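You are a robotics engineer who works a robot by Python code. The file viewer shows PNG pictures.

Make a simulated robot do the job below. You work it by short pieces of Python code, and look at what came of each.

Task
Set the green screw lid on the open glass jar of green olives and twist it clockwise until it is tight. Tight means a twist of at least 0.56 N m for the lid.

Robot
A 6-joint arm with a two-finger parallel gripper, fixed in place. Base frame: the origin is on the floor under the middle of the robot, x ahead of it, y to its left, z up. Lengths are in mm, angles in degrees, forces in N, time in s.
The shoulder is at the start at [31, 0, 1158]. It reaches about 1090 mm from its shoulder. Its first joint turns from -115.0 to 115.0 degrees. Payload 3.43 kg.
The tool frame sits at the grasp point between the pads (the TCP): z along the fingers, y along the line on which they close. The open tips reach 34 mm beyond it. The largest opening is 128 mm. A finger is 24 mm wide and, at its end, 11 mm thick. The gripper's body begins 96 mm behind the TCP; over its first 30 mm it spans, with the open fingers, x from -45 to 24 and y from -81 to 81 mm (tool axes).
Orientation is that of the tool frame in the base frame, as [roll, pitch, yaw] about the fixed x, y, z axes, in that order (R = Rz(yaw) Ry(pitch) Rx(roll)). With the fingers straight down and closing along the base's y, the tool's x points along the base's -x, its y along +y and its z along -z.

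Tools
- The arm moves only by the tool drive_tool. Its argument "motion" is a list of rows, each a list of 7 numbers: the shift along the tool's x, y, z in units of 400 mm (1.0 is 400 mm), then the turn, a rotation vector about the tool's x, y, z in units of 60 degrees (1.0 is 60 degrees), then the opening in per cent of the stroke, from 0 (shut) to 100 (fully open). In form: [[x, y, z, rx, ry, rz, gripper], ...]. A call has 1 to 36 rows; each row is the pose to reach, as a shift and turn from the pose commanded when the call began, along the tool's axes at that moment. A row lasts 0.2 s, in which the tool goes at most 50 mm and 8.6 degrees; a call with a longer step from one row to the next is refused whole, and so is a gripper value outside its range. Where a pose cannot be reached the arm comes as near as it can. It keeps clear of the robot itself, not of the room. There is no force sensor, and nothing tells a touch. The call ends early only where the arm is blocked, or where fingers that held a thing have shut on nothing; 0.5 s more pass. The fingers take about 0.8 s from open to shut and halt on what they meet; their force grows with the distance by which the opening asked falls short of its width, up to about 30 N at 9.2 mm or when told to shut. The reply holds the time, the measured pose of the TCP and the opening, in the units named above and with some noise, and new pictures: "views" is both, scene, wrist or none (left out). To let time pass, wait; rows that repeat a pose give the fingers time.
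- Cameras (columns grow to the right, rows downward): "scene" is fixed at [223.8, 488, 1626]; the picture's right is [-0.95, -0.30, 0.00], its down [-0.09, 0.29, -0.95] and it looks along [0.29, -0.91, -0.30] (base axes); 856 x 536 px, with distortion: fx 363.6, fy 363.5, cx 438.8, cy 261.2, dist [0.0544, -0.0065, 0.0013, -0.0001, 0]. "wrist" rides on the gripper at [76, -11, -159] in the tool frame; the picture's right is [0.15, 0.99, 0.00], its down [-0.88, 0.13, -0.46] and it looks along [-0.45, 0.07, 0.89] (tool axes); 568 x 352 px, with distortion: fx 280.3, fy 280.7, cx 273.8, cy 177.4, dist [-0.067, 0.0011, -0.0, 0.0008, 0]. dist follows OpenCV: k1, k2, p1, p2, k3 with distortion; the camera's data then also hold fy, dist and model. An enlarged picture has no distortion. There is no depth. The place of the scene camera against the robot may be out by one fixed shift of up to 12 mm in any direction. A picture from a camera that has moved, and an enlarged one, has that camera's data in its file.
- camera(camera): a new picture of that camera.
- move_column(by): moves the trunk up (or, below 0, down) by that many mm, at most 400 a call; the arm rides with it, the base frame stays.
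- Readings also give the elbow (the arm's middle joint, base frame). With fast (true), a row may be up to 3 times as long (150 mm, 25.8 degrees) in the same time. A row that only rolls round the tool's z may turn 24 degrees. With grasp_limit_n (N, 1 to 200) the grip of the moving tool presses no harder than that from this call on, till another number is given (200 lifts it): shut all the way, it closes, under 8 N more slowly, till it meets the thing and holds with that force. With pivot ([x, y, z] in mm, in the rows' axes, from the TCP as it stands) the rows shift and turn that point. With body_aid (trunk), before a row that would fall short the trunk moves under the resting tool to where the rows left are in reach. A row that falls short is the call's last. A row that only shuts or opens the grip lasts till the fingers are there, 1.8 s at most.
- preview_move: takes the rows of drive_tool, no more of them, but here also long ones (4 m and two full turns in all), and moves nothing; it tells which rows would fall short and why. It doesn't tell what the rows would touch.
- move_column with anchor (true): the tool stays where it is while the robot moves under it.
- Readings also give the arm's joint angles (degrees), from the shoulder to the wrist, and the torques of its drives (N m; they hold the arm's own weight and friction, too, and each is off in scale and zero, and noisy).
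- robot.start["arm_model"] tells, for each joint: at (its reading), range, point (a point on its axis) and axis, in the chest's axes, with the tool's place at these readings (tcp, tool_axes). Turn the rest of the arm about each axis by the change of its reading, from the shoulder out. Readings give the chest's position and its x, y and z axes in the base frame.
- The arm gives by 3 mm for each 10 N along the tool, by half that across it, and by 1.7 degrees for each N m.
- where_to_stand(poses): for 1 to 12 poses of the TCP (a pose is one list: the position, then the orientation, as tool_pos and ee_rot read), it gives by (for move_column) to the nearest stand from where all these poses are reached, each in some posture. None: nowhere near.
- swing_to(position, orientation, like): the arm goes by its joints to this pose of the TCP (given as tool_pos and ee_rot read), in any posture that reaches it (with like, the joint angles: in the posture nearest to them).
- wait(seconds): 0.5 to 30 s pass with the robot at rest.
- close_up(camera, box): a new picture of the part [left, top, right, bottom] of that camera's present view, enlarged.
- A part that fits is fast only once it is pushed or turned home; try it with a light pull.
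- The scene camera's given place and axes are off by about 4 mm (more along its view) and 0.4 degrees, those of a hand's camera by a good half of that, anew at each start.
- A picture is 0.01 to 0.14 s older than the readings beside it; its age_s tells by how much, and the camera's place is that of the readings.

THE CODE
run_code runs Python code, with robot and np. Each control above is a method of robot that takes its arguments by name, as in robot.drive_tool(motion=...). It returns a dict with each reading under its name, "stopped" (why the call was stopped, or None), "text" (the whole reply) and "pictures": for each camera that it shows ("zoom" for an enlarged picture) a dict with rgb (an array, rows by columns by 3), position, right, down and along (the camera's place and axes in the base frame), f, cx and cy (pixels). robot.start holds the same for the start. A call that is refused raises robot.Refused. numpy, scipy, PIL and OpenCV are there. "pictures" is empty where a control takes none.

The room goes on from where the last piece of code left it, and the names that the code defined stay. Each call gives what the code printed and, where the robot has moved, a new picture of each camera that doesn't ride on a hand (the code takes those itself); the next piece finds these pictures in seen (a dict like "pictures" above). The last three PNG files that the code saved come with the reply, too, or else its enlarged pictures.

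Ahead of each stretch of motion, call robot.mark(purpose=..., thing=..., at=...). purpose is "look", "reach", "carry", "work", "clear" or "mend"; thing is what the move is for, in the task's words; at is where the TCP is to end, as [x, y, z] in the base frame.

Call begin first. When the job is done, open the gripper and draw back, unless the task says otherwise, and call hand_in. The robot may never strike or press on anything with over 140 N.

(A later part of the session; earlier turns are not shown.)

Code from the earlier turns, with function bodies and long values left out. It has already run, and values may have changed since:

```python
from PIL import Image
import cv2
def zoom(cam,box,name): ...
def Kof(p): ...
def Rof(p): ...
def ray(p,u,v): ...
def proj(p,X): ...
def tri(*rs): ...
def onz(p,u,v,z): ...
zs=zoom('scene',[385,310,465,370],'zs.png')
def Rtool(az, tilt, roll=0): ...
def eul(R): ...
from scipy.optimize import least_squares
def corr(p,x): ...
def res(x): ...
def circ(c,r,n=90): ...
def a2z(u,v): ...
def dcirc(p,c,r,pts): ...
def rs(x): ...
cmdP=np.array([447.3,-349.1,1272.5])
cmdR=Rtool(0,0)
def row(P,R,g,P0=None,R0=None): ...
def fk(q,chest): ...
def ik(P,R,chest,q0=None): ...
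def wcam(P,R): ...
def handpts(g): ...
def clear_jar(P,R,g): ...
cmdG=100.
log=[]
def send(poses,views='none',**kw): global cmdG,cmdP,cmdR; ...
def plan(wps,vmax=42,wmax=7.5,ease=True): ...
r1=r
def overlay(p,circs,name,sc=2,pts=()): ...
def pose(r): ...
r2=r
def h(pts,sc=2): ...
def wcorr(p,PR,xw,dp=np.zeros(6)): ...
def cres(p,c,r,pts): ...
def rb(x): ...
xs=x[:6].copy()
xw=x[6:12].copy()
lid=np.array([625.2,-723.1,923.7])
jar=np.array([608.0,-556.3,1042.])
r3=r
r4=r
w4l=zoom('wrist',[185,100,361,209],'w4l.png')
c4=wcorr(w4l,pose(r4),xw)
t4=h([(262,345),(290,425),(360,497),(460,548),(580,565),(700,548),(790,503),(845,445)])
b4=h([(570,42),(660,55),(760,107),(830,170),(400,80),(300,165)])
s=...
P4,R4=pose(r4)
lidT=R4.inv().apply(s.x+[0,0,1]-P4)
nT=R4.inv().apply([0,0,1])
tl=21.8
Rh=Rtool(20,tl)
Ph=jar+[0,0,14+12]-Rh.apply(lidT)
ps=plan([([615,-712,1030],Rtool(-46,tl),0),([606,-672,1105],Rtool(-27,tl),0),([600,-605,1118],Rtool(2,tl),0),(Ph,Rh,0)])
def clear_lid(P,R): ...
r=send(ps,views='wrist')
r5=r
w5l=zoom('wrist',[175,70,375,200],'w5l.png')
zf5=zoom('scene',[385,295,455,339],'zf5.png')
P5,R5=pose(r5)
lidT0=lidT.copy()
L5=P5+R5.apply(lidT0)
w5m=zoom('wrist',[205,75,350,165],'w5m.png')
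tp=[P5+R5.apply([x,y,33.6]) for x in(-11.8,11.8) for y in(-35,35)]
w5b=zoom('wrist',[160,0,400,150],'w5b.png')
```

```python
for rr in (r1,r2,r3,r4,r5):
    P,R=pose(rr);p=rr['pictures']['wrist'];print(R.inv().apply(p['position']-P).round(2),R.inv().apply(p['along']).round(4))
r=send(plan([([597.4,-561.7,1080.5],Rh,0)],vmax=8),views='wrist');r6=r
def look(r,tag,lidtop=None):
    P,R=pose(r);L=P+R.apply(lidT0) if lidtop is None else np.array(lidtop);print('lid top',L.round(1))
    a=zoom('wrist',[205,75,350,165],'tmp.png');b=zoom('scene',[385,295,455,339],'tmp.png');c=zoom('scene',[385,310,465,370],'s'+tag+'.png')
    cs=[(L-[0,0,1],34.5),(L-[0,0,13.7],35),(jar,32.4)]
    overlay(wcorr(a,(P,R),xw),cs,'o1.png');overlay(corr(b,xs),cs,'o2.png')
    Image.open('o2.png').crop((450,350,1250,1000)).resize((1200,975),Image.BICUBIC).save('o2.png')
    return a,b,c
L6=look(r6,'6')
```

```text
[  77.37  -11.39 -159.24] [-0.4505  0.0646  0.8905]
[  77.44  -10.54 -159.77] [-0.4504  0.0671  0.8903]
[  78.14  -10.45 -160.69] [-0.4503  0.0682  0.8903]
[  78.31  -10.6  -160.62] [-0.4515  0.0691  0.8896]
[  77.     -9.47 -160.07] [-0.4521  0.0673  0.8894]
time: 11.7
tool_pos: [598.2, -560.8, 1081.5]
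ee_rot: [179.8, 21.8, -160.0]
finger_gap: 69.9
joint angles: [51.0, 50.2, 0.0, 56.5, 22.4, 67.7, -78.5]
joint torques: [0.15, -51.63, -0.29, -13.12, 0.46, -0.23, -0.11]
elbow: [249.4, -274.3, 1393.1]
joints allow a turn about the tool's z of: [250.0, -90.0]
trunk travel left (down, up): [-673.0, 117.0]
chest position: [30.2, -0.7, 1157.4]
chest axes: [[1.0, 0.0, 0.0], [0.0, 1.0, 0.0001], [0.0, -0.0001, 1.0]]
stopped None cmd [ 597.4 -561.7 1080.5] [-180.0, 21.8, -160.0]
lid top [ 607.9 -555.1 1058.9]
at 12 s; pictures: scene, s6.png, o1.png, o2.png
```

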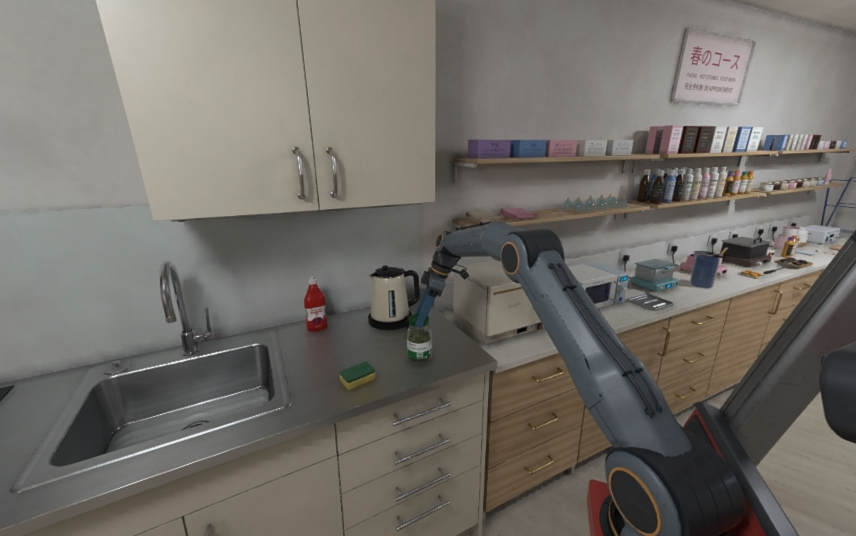

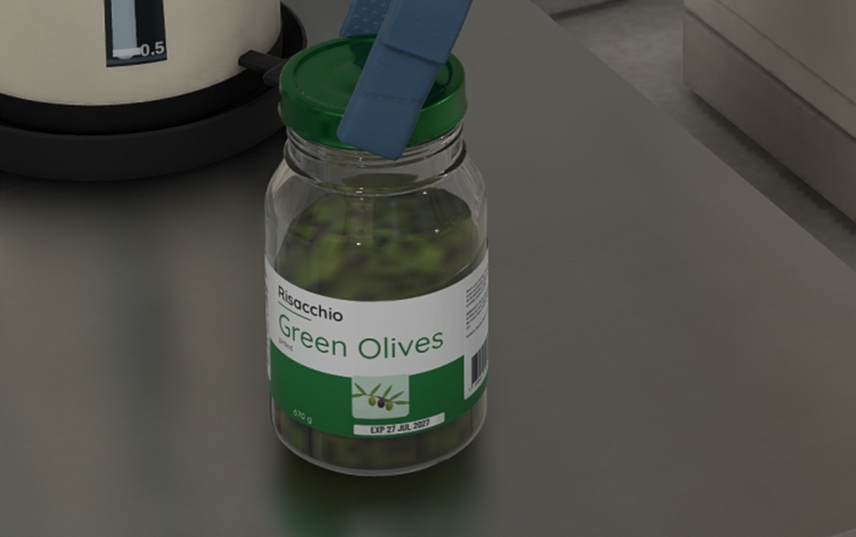

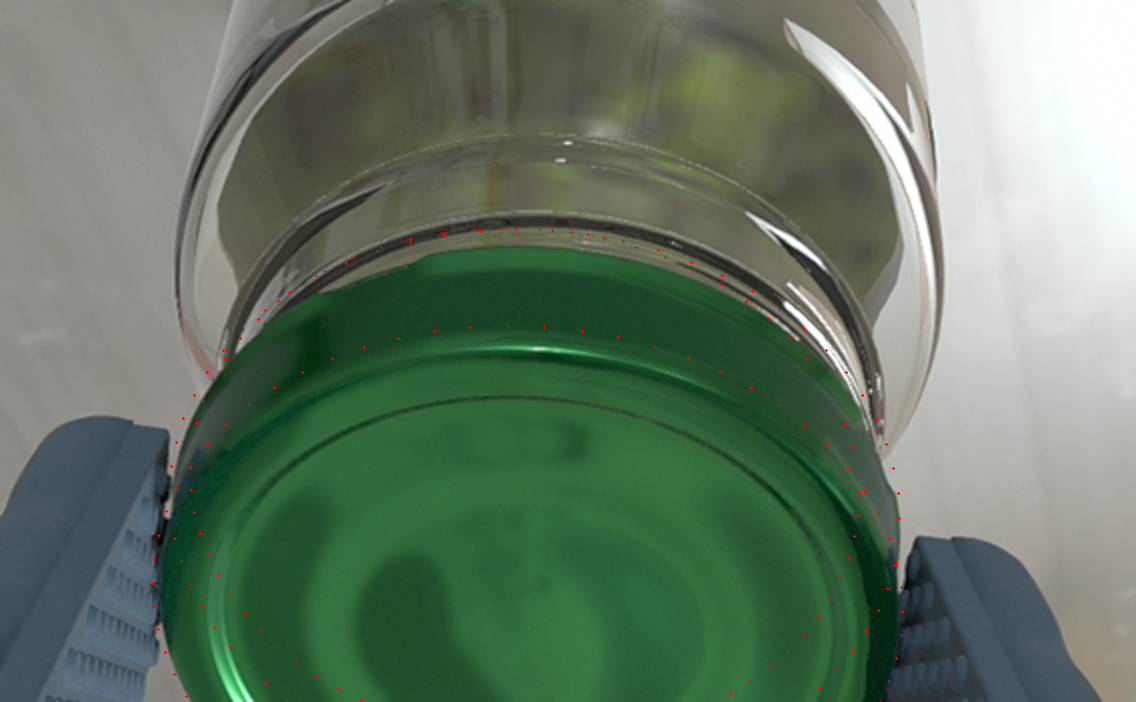

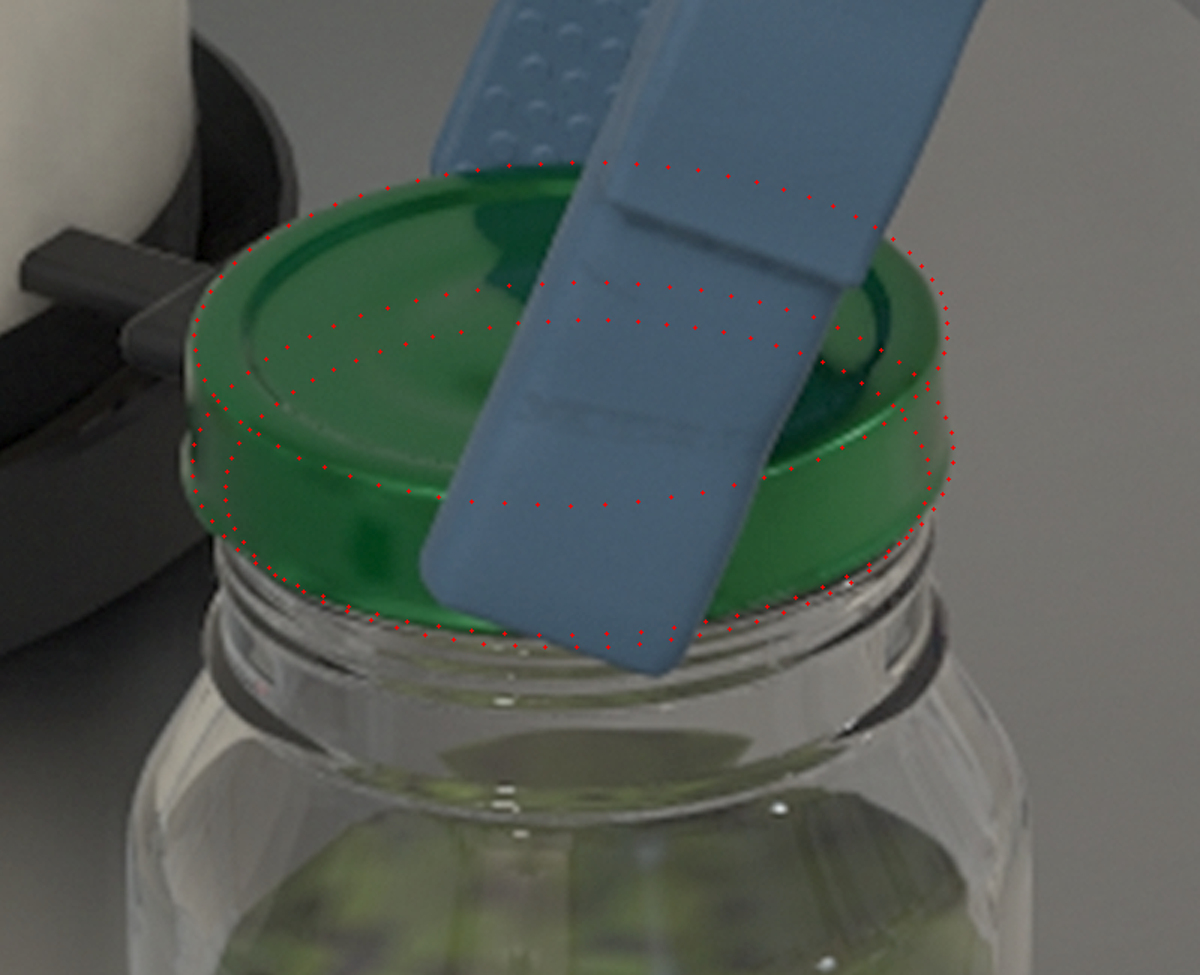

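```python
r=send(plan([([596.8,-561.7,1067.5],Rh,0)],vmax=5),views='wrist');r7=r
L7=look(r7,'7')
```

```text
time: 12.9
tool_pos: [597.5, -559.5, 1071.5]
ee_rot: [179.9, 22.0, -159.9]
finger_gap: 69.9
joint angles: [51.1, 50.4, 0.0, 57.4, 22.7, 66.5, -79.2]
joint torques: [1.07, -42.3, -0.3, -10.15, -0.21, -0.97, -0.13]
elbow: [251.1, -275.6, 1393.0]
joints allow a turn about the tool's z of: [250.0, -90.0]
trunk travel left (down, up): [-673.0, 117.0]
chest position: [29.8, -0.4, 1157.5]
chest axes: [[1.0, 0.0, 0.0003], [0.0, 1.0, -0.0002], [-0.0003, 0.0002, 1.0]]
stopped None cmd [ 596.8 -561.7 1067.5] [-180.0, 21.8, -160.0]
lid top [ 607.3 -553.8 1049. ]
at 13 s; pictures: scene, s7.png, o1.png, o2.png
```

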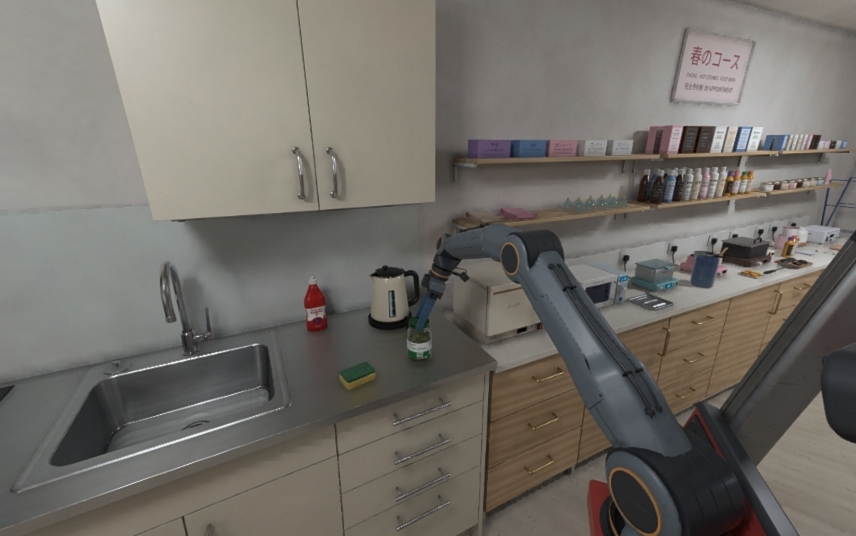

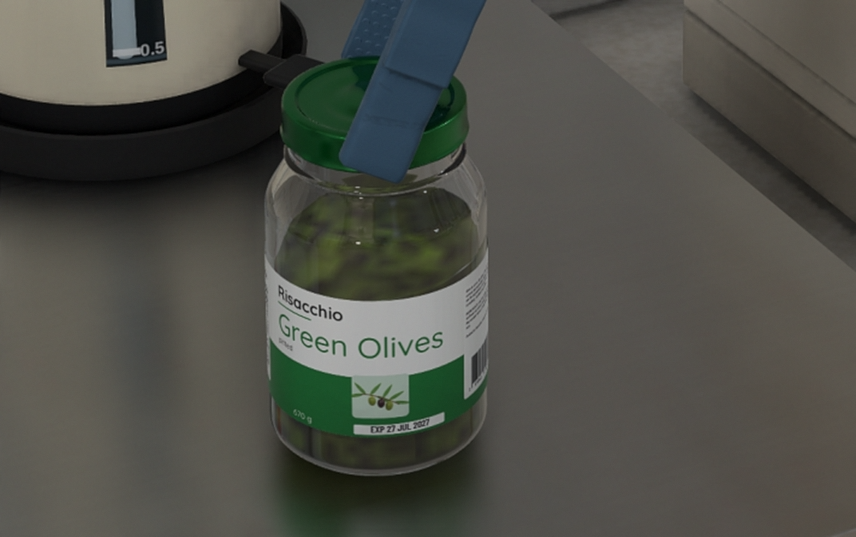

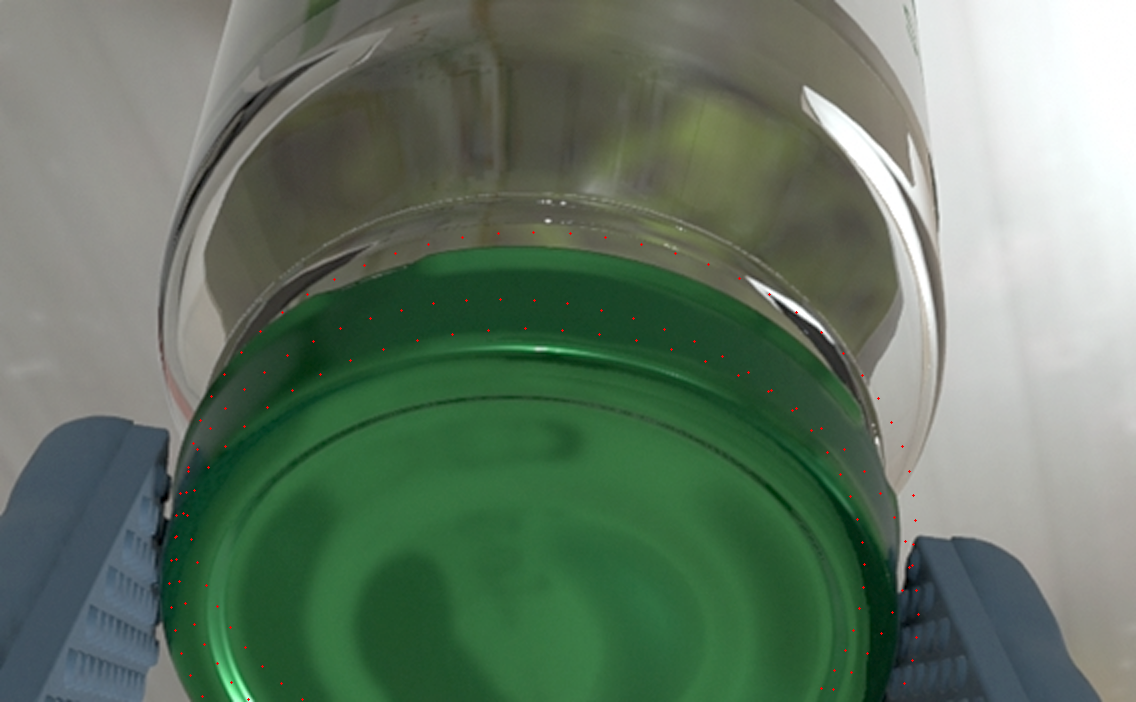

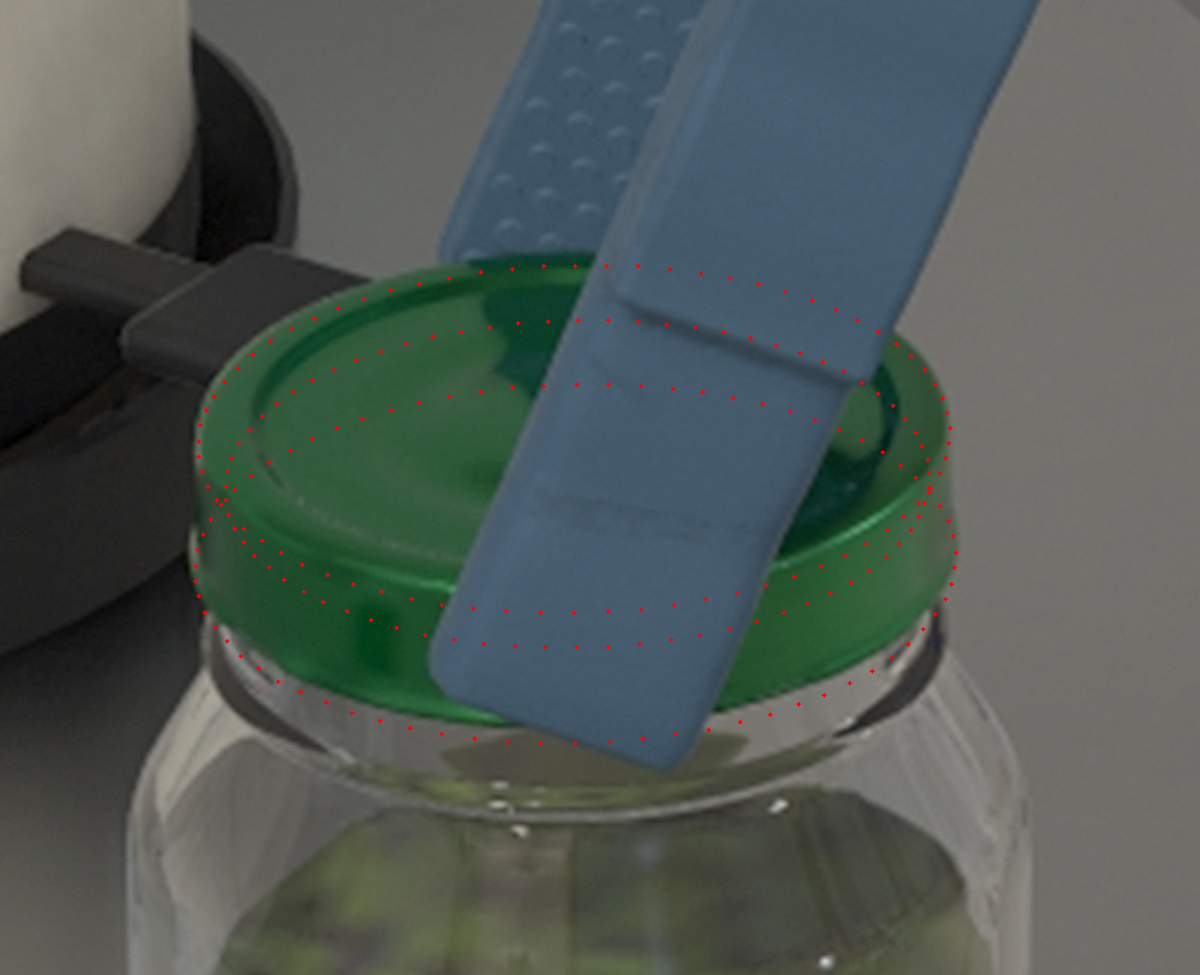

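```python
lidT0=np.array([-2.5,0,25.]);ax0=cmdP+cmdR.apply(lidT0);ax1=np.array([608.3,-556.8,ax0[2]-0.5]);print(ax0)
fr=np.cumsum([.4,.8]+[1]*10+[.8,.4]);fr/=fr[-1]
ps=[]
for f in fr:
    R=Rtool(20-90*f,tl);ps.append((ax0+(ax1-ax0)*f-R.apply(lidT0),R,0))
print(robot.preview_move(motion=[row(*p) for p in ps])['text'])
robot.mark(purpose='work',thing='green screw lid',at=[float(v) for v in ps[-1][0].round(0)])
r=send(ps,views='wrist');r8=r
L8=look(r8,'8')
```

```text
[ 607.70551857 -557.73071585 1045.21627392]
every row is in reach
time: 16.2
tool_pos: [603.6, -547.0, 1070.7]
ee_rot: [179.9, 22.3, 110.1]
finger_gap: 69.9
joint angles: [40.2, 41.8, 0.0, 73.2, -15.0, 46.5, 38.4]
joint torques: [-1.49, -37.98, -0.27, -9.4, 0.44, 0.32, -0.07]
elbow: [269.8, -201.2, 1443.4]
joints allow a turn about the tool's z of: [130.0, -210.0]
trunk travel left (down, up): [-673.0, 117.0]
chest position: [30.0, -0.6, 1157.4]
chest axes: [[1.0, -0.0001, 0.0001], [0.0001, 1.0, -0.0001], [-0.0001, 0.0001, 1.0]]
stopped None cmd [ 604.3 -545.9 1067. ] [180.0, 21.8, 110.0]
lid top [ 607.7 -558.1 1048.5]
at 16 s; pictures: scene, s8.png, o1.png, o2.png
```

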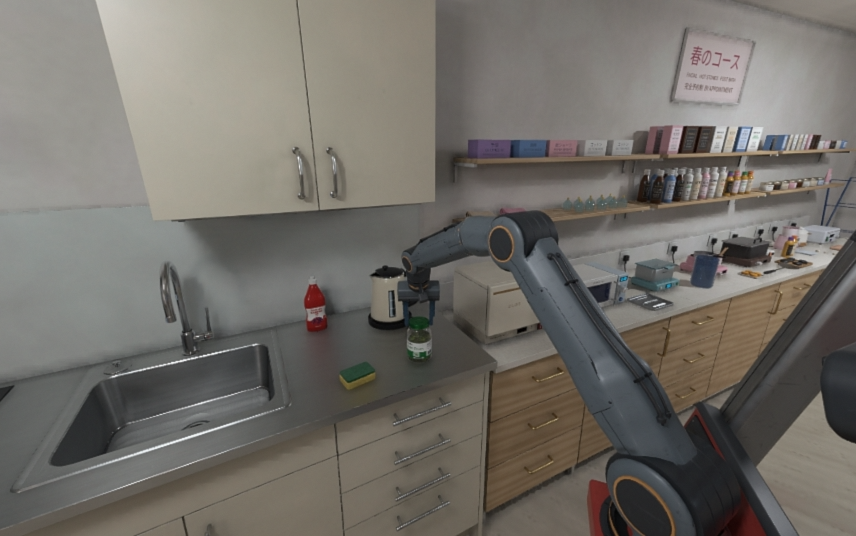

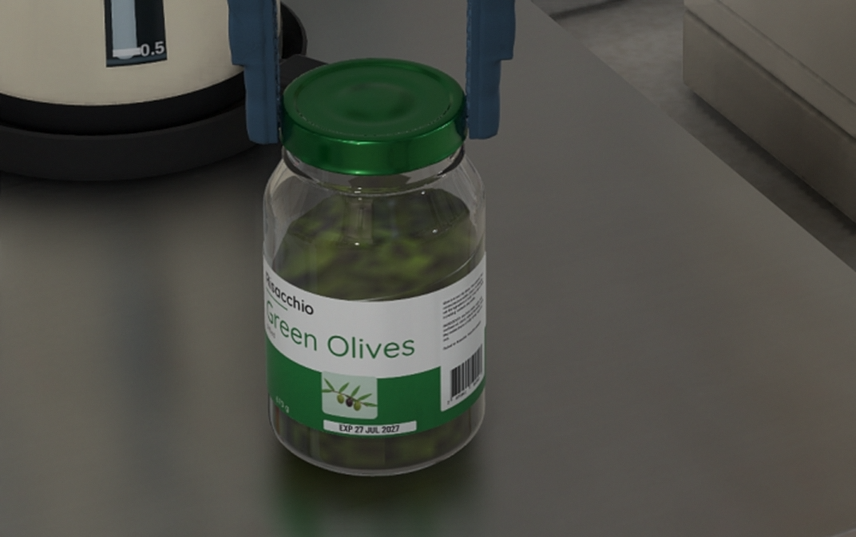

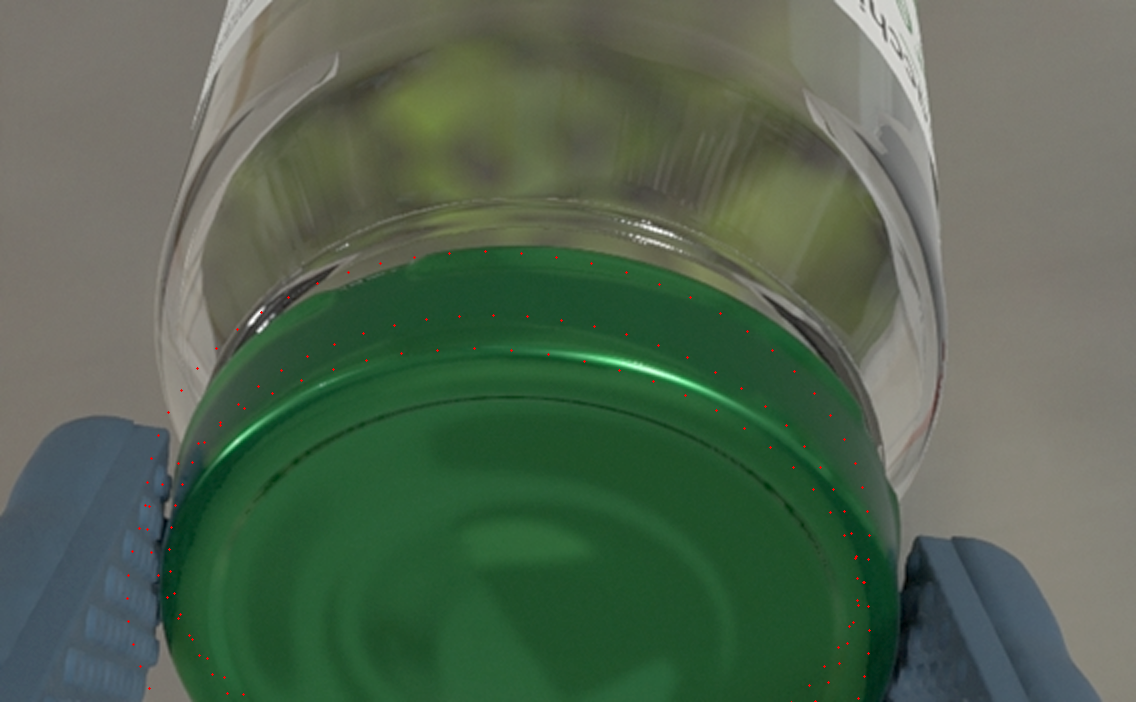

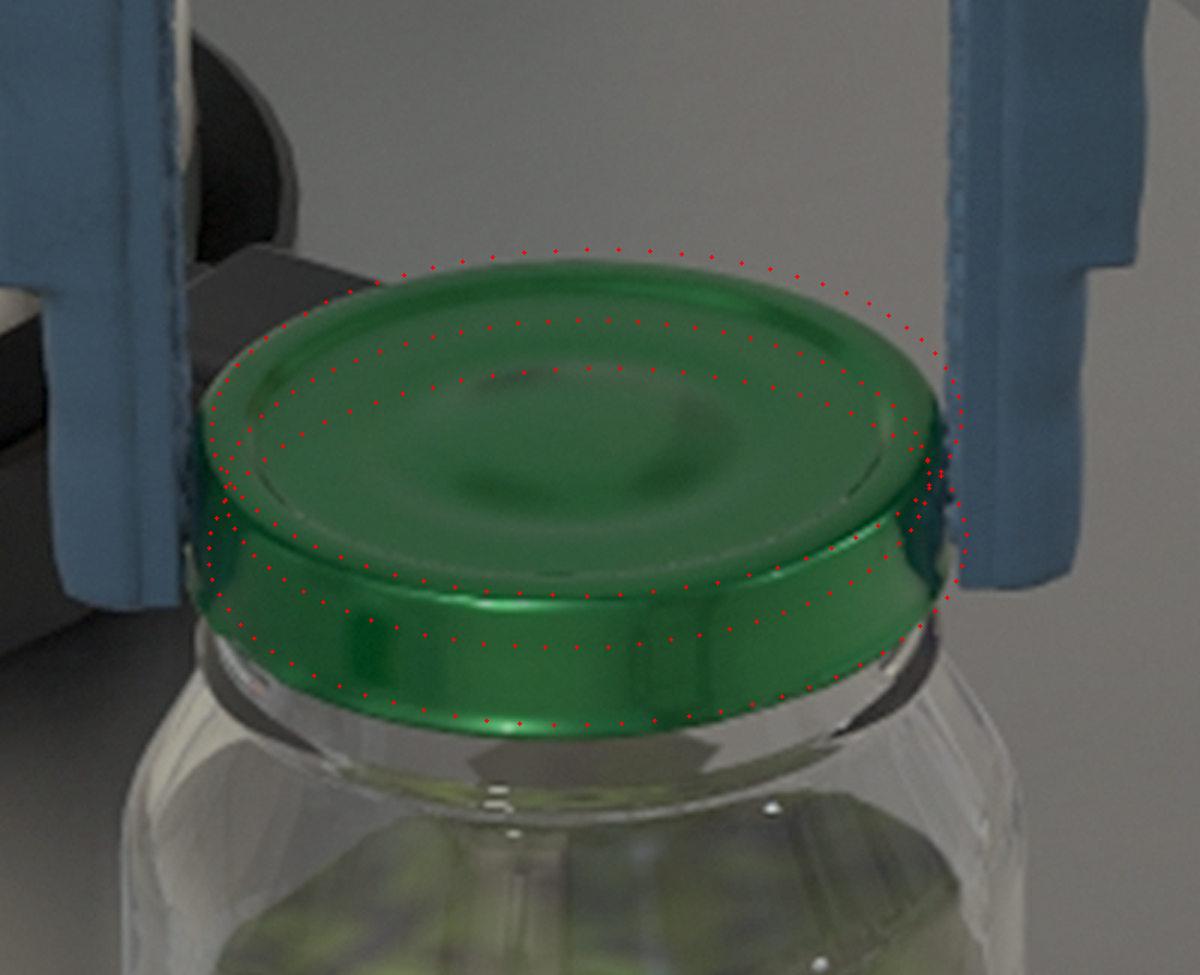

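```python
axis=np.array([608.0,-556.5]);zg=1070.5
robot.mark(purpose='reach',thing='green screw lid',at=[608.0,-556.5,zg])
ps=[(cmdP+[0,0,3],cmdR,0),(cmdP+[0,0,3],cmdR,72)]
a0=ps[-1][0]+cmdR.apply([0,0,25]);a1=np.array([*axis,zg-25])
for f in (.12,.34,.57,.8,1.0):
    R=Rtool(-70+20*f,tl*(1-f));ps.append((a0+(a1-a0)*f-R.apply([0,0,25]),R,72))
print(robot.preview_move(motion=[row(*p) for p in ps])['text'])
r=send(ps,views='wrist');r9=r
w9=zoom('wrist',[185,100,361,209],'w9.png')
s9=zoom('scene',[385,310,465,370],'s9.png')
```

```text
every row is in reach
time: 18.4
tool_pos: [608.3, -555.0, 1071.1]
ee_rot: [179.9, -0.1, 130.1]
finger_gap: 91.9
joint angles: [43.9, 58.6, 0.0, 39.7, 0.1, 81.7, 6.1]
joint torques: [0.46, -52.8, -0.18, -13.0, -0.02, -0.09, -0.12]
elbow: [301.6, -261.7, 1341.8]
joints allow a turn about the tool's z of: [160.0, -170.0]
trunk travel left (down, up): [-673.0, 117.0]
chest position: [30.1, -0.7, 1157.4]
chest axes: [[1.0, 0.0, 0.0], [0.0, 1.0, 0.0001], [0.0, -0.0001, 1.0]]
stopped None cmd [ 608.  -556.5 1070.5] [180.0, 0.0, 130.0]
at 18 s; pictures: scene, w9.png, s9.png
```

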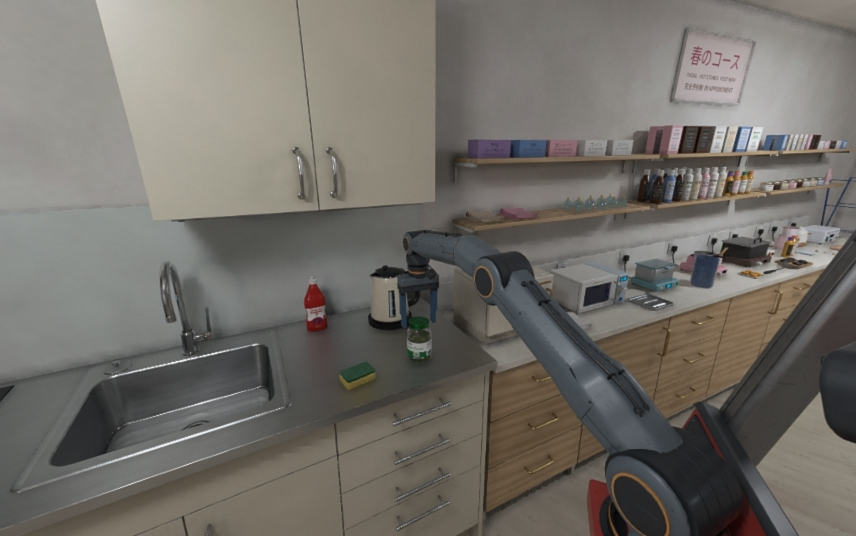

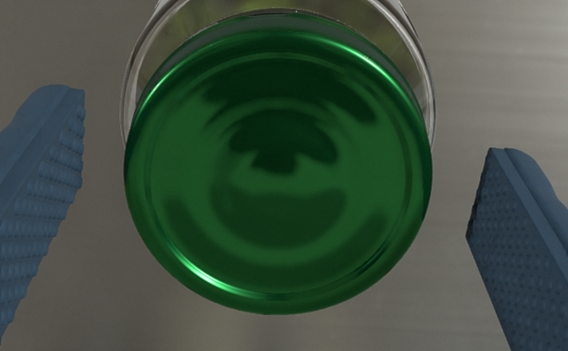

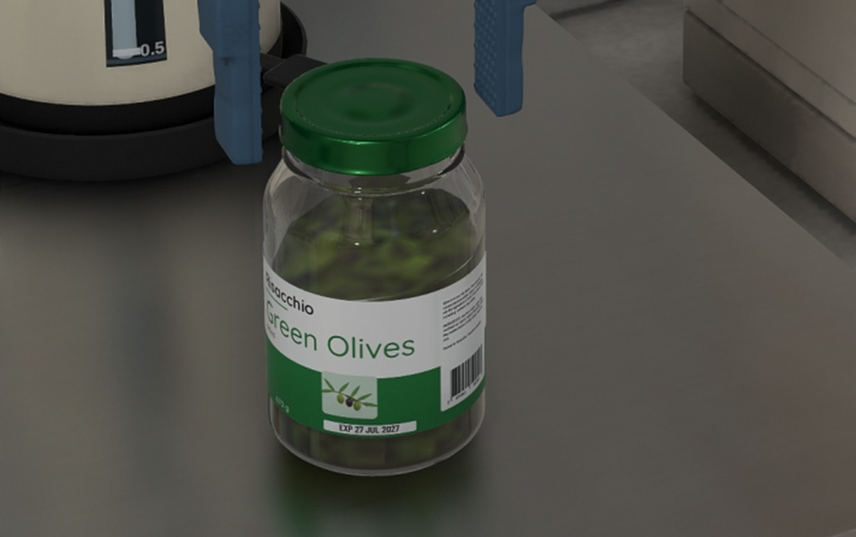

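```python
head=-50.
def roll(angs,g,dP=None,views='wrist',preview=False,**kw):
    # angs: cumulative clockwise degrees (about tool +z); dP: cumulative base shifts
    global cmdP,cmdR,cmdG,head
    dP=np.zeros((len(angs),3)) if dP is None else np.array(dP,float)
    gs=[g]*len(angs) if np.isscalar(g) else g
    rows=[[float(v) for v in list(cmdR.inv().apply(d)/400)+[0,0,a/60,gg]] for a,d,gg in zip(angs,dP,gs)]
    if preview: return print(robot.preview_move(motion=rows)['text'])
    r=robot.drive_tool(motion=rows,views=views,**kw)
    head-=angs[-1];cmdP=cmdP+dP[-1];cmdR=Rtool(head,0);cmdG=gs[-1]
    log.append((cmdP.copy(),cmdR,r))
    print('t',r['time'],'pos',r['tool_pos'],'rot',r['ee_rot'],'gap',r['finger_gap'],'\n q',r['joint angles'],'\n tau',r['joint torques'],'stopped',r['stopped'],'cmd',cmdP.round(1),round(head,1),eul(cmdR))
    return r
an=np.cumsum([10,20,23,23,23,23,23,19,9.])
roll(-an,72,preview=True)
r=roll(-an,72);r10=r
w10=zoom('wrist',[185,100,361,209],'w10.png')
s10=zoom('scene',[385,310,465,370],'s10.png')
Image.fromarray(cv2.resize(np.dstack([w9['rgb'][...,1],w10['rgb'][...,1],w10['rgb'][...,1]]),None,fx=2,fy=2)).save('d.png')
```

```text
every row is in reach
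t 20.5 pos [609.6, -555.2, 1069.6] rot [179.8, 0.1, -57.0] gap 91.9 
 q [43.8, 58.9, 0.0, 39.2, -0.2, 82.0, -166.8] 
 tau [0.45, -54.77, -0.22, -13.49, -0.03, -0.12, -0.05] stopped None cmd [ 608.  -556.5 1070.5] 123.0 [-180.0, 0.0, -57.0]
at 21 s; pictures: scene, w10.png, s10.png, d.png
```

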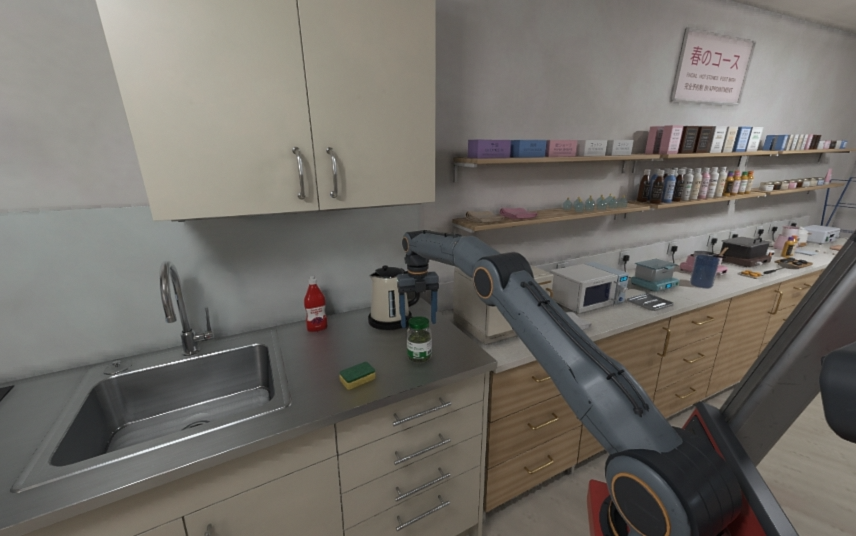

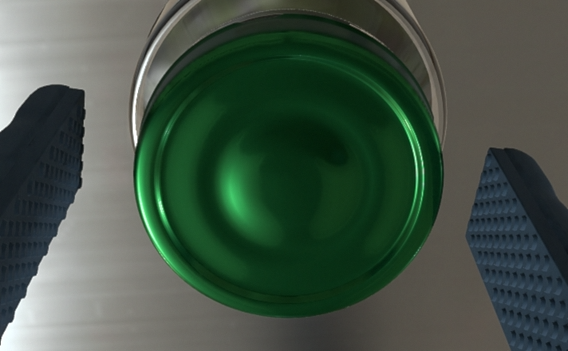

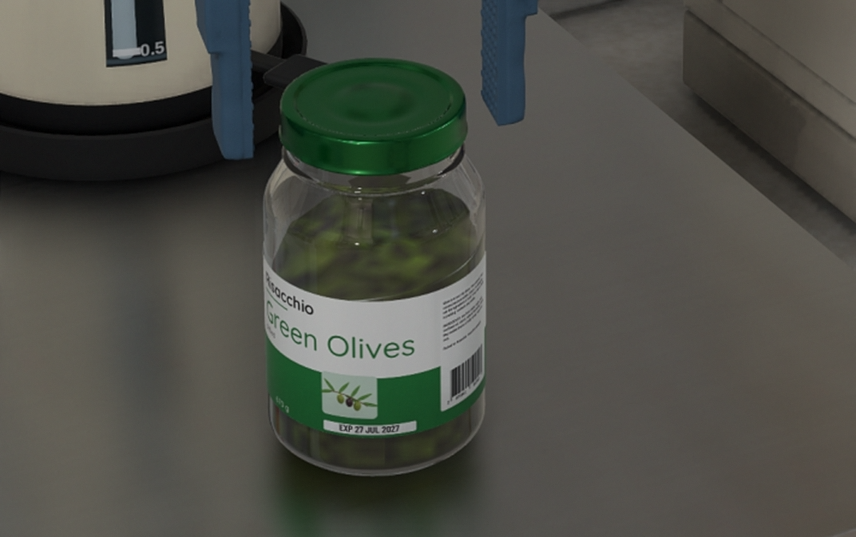

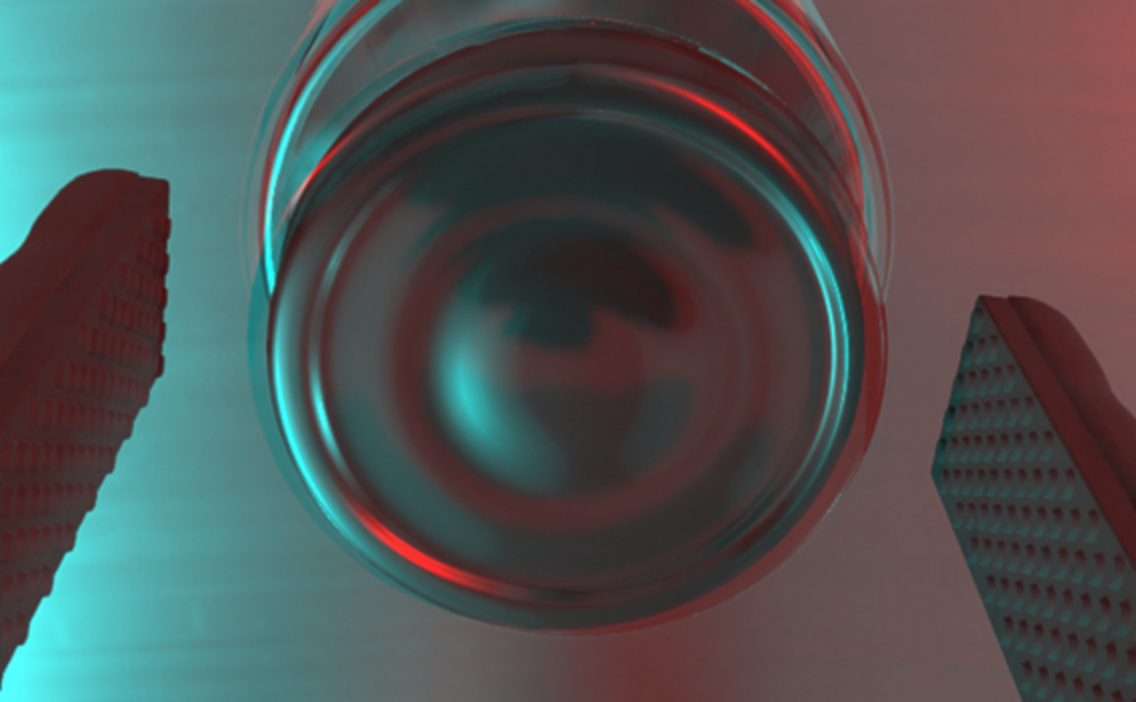

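```python
def wrench(r,tau0):
    q=np.array(r['joint angles']);ch=np.array(r['chest position']);P,R,_=fk(q,ch);C=P+R.apply([0,0,28])
    J=[]
    for i in (0,1,3,4,5,6):
        q2=q.copy();q2[i]+=.01;P2,R2=fk(q2,ch)[:2]
        J.append(np.r_[(P2+R2.apply([0,0,28])-C)/1000,(R2*R.inv()).as_rotvec()]/np.radians(.01))
    J=np.array(J);dt=(np.array(r['joint torques'])-tau0)[[0,1,3,4,5,6]]
    sg=np.array([.5,1,.35,.05,.05,.03])
    A=np.vstack([J/sg[:,None],np.diag([0,0,0,1/.3,1/.3,0])]);w=np.linalg.lstsq(A,np.r_[dt/sg,np.zeros(6)],rcond=None)[0]
    print(' force on lid',w[:3].round(1),'moment',w[3:].round(2),'dtau',dt.round(2));return w
wrench(r7,np.array(r6['joint torques']))
tau0=np.array([0.3,-54.0,0,-13.3,-0.03,-0.1,-0.10])
d=np.array([-1.0,-0.65,0])
r=roll([0,0],[60,0],[d,d]);r11=r;wrench(r,tau0)
def peek(tag):
    a=zoom('wrist',[185,80,361,209],'tmp.png');b=zoom('scene',[385,310,465,370],'tmp.png')
    A=cv2.resize(a['rgb'],None,fx=537/a['rgb'].shape[0],fy=537/a['rgb'].shape[0],interpolation=cv2.INTER_CUBIC)
    im=np.hstack([b['rgb'][:537,160:600],A[:537]]);im=np.clip(255*(im/255.)**0.8,0,255).astype(np.uint8)
    import os;os.remove('tmp.png');Image.fromarray(im).save('p'+tag+'.png');return a,b
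pk={}
pk[11]=peek('11')
```

```text
force on lid [  2.3  -3.5 -10.2] moment [ 0.31 -0.14  0.12] dtau [ 0.92  9.33  2.97 -0.67 -0.74 -0.02]
t 22.0 pos [608.2, -557.0, 1070.2] rot [179.8, 0.1, -57.0] gap 70.3 
 q [43.9, 58.8, 0.0, 39.4, -0.1, 82.0, -166.8] 
 tau [0.51, -53.49, -0.28, -13.44, -0.16, -0.18, -0.17] stopped None cmd [ 607.  -557.2 1070.5] 123.0 [-180.0, 0.0, -57.0]
 force on lid [ 0.  -0.5 -0.1] moment [0.01 0.03 0.07] dtau [ 0.21  0.51 -0.14 -0.13 -0.08 -0.07]
at 22 s; pictures: scene, p11.png
```

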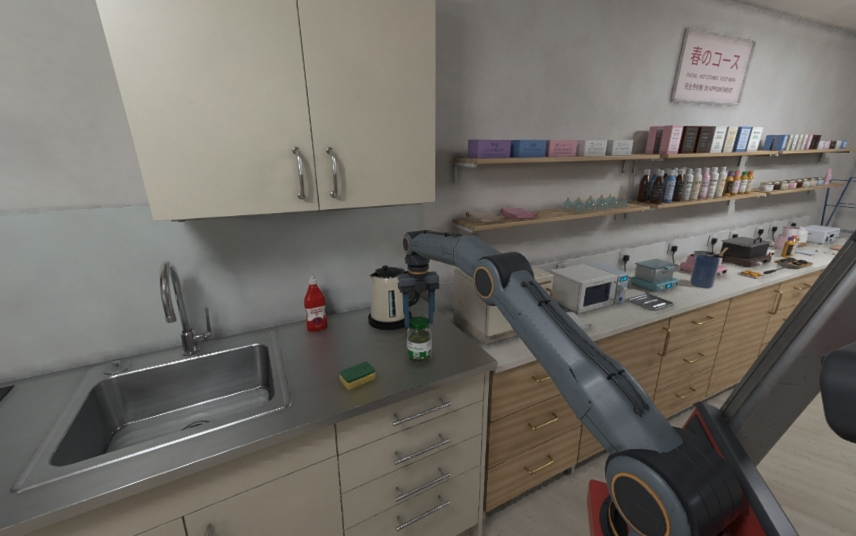

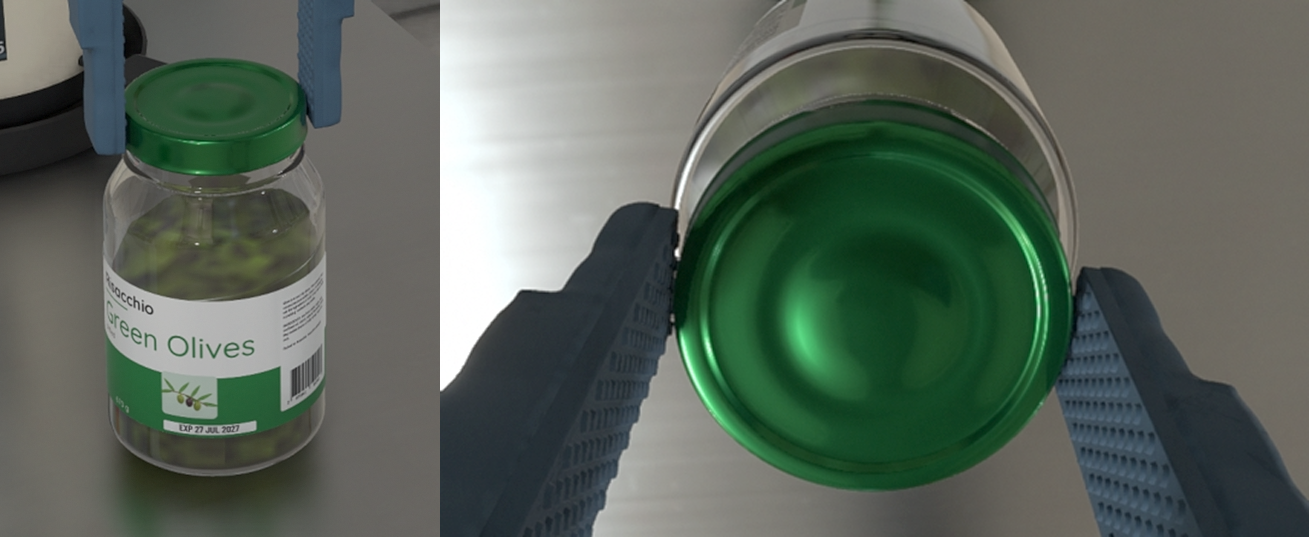

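```python
ur=np.array([0.72,-0.694,0]);ut=np.array([0.694,0.72,0]);uz=np.array([0,0,1.])
robot.mark(purpose='work',thing='green screw lid',at=[608.,-557.,1066.])
d=-6*uz-1.2*ur
r=roll([0,0],0,[d*.5,d]);r12=r;wrench(r,tau0)
pk[12]=peek('12')
```

```text
t 22.7 pos [608.1, -556.9, 1070.1] rot [179.9, -0.1, -57.1] gap 70.3 
 q [43.9, 58.6, 0.0, 39.9, -0.2, 81.5, -166.8] 
 tau [0.3, -41.09, -0.17, -7.5, 0.0, 0.46, -0.11] stopped None cmd [ 606.1 -556.3 1064.5] 123.0 [-180.0, 0.0, -57.0]
 force on lid [ -1.1   1.1 -13.4] moment [0.1  0.08 0.01] dtau [ 0.000e+00  1.291e+01  5.800e+00  3.000e-02  5.600e-01 -1.000e-02]
at 23 s; pictures: scene, p12.png
```

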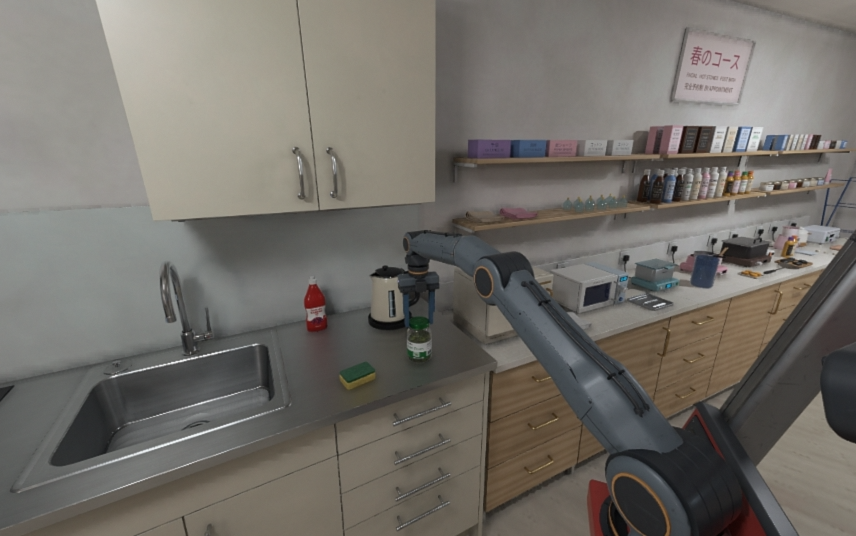

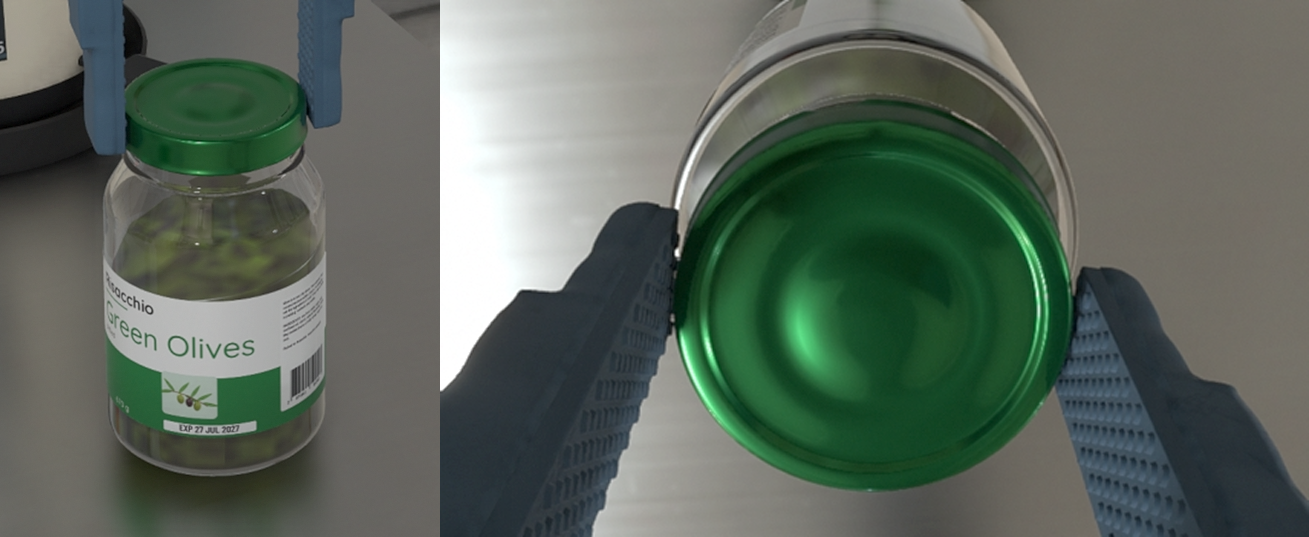

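```python
d=-5*uz-0.4*ur
r=roll([0,4,14,28,42,54,60],0,[d*.6,d,d-.15*uz,d-.3*uz,d-.5*uz,d-.6*uz,d-.7*uz]);r13=r;wrench(r,tau0)
pk[13]=peek('13')
```

```text
t 24.5 pos [607.2, -554.5, 1069.4] rot [-179.4, -0.4, -116.8] gap 70.3 
 q [43.9, 57.8, 0.0, 41.5, -0.2, 80.0, -107.1] 
 tau [0.77, -32.4, -0.13, -3.22, -0.26, 1.2, -0.08] stopped None cmd [ 605.8 -556.  1058.8] 63.0 [-180.0, 0.0, -117.0]
 force on lid [ -3.    2.  -22.3] moment [ 0.09  0.2  -0.02] dtau [ 4.700e-01  2.160e+01  1.008e+01 -2.300e-01  1.300e+00  2.000e-02]
at 24 s; pictures: scene, p13.png
```

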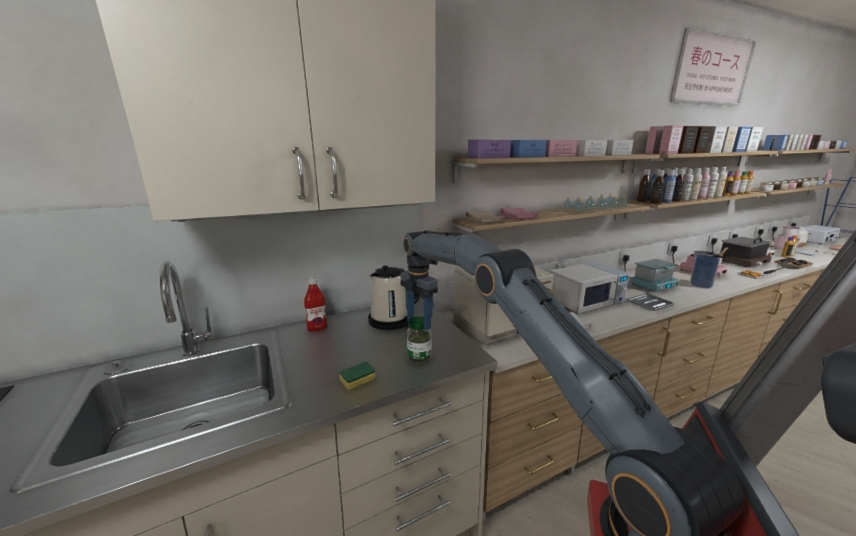

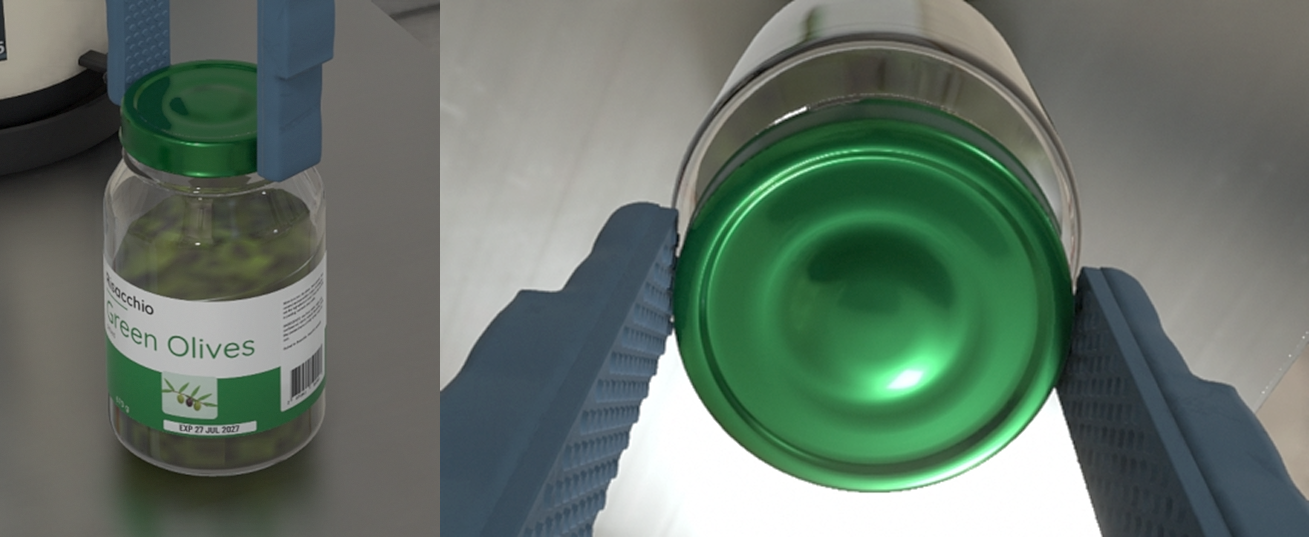

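```python
def turn(total,dz=0,dr=0,dt=0,step=15,tag=None):
    n=max(int(np.ceil(abs(total)/step)),1)
    v=np.array([.45]+[1]*(n-1)+[.55]) if n>1 else np.array([.5,.5]);f=np.cumsum(v)/v.sum()
    d=-(dz+total*4.3/360)*uz+dr*ur+dt*ut
    r=roll(list(f*total),0,[d*k for k in f]);wrench(r,tau0)
    if tag: pk[tag]=peek(str(tag)); print(' jar turn',jarturn(pk[tag][1]))
    return r
tmpl=cv2.cvtColor(zs['rgb'][378:418,354:408],cv2.COLOR_RGB2GRAY)
def jarturn(p):
    g=cv2.cvtColor(p['rgb'][340:440,260:490],cv2.COLOR_RGB2GRAY);m=cv2.matchTemplate(g,tmpl,cv2.TM_CCOEFF_NORMED);_,mx,_,l=cv2.minMaxLoc(m)
    u=l[0]+260+27;return u,round(float(np.degrees(np.arcsin(3/108)-np.arcsin(np.clip((u-376.5)/108,-1,1)))),1),round(mx,2)
print(jarturn(pk[13][1]))
r14=turn(90,dz=1,dr=1.2,tag=14)
```

```text
(350, 15.8, 0.61)
t 26.2 pos [608.6, -556.7, 1067.9] rot [-179.8, 0.6, 153.5] gap 70.2 
 q [43.9, 58.2, 0.0, 41.1, -0.1, 80.1, -17.4] 
 tau [1.92, -31.31, -0.26, -3.32, -0.4, 0.69, -0.07] stopped None cmd [ 606.7 -556.9 1056.7] -27.0 [-180.0, 0.0, 153.0]
 force on lid [ -2.5  -0.1 -23.6] moment [ 0.24  0.08 -0.03] dtau [ 1.62 22.69  9.98 -0.37  0.79  0.03]
 jar turn (350, 15.8, 0.61)
at 26 s; pictures: scene, p14.png
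```

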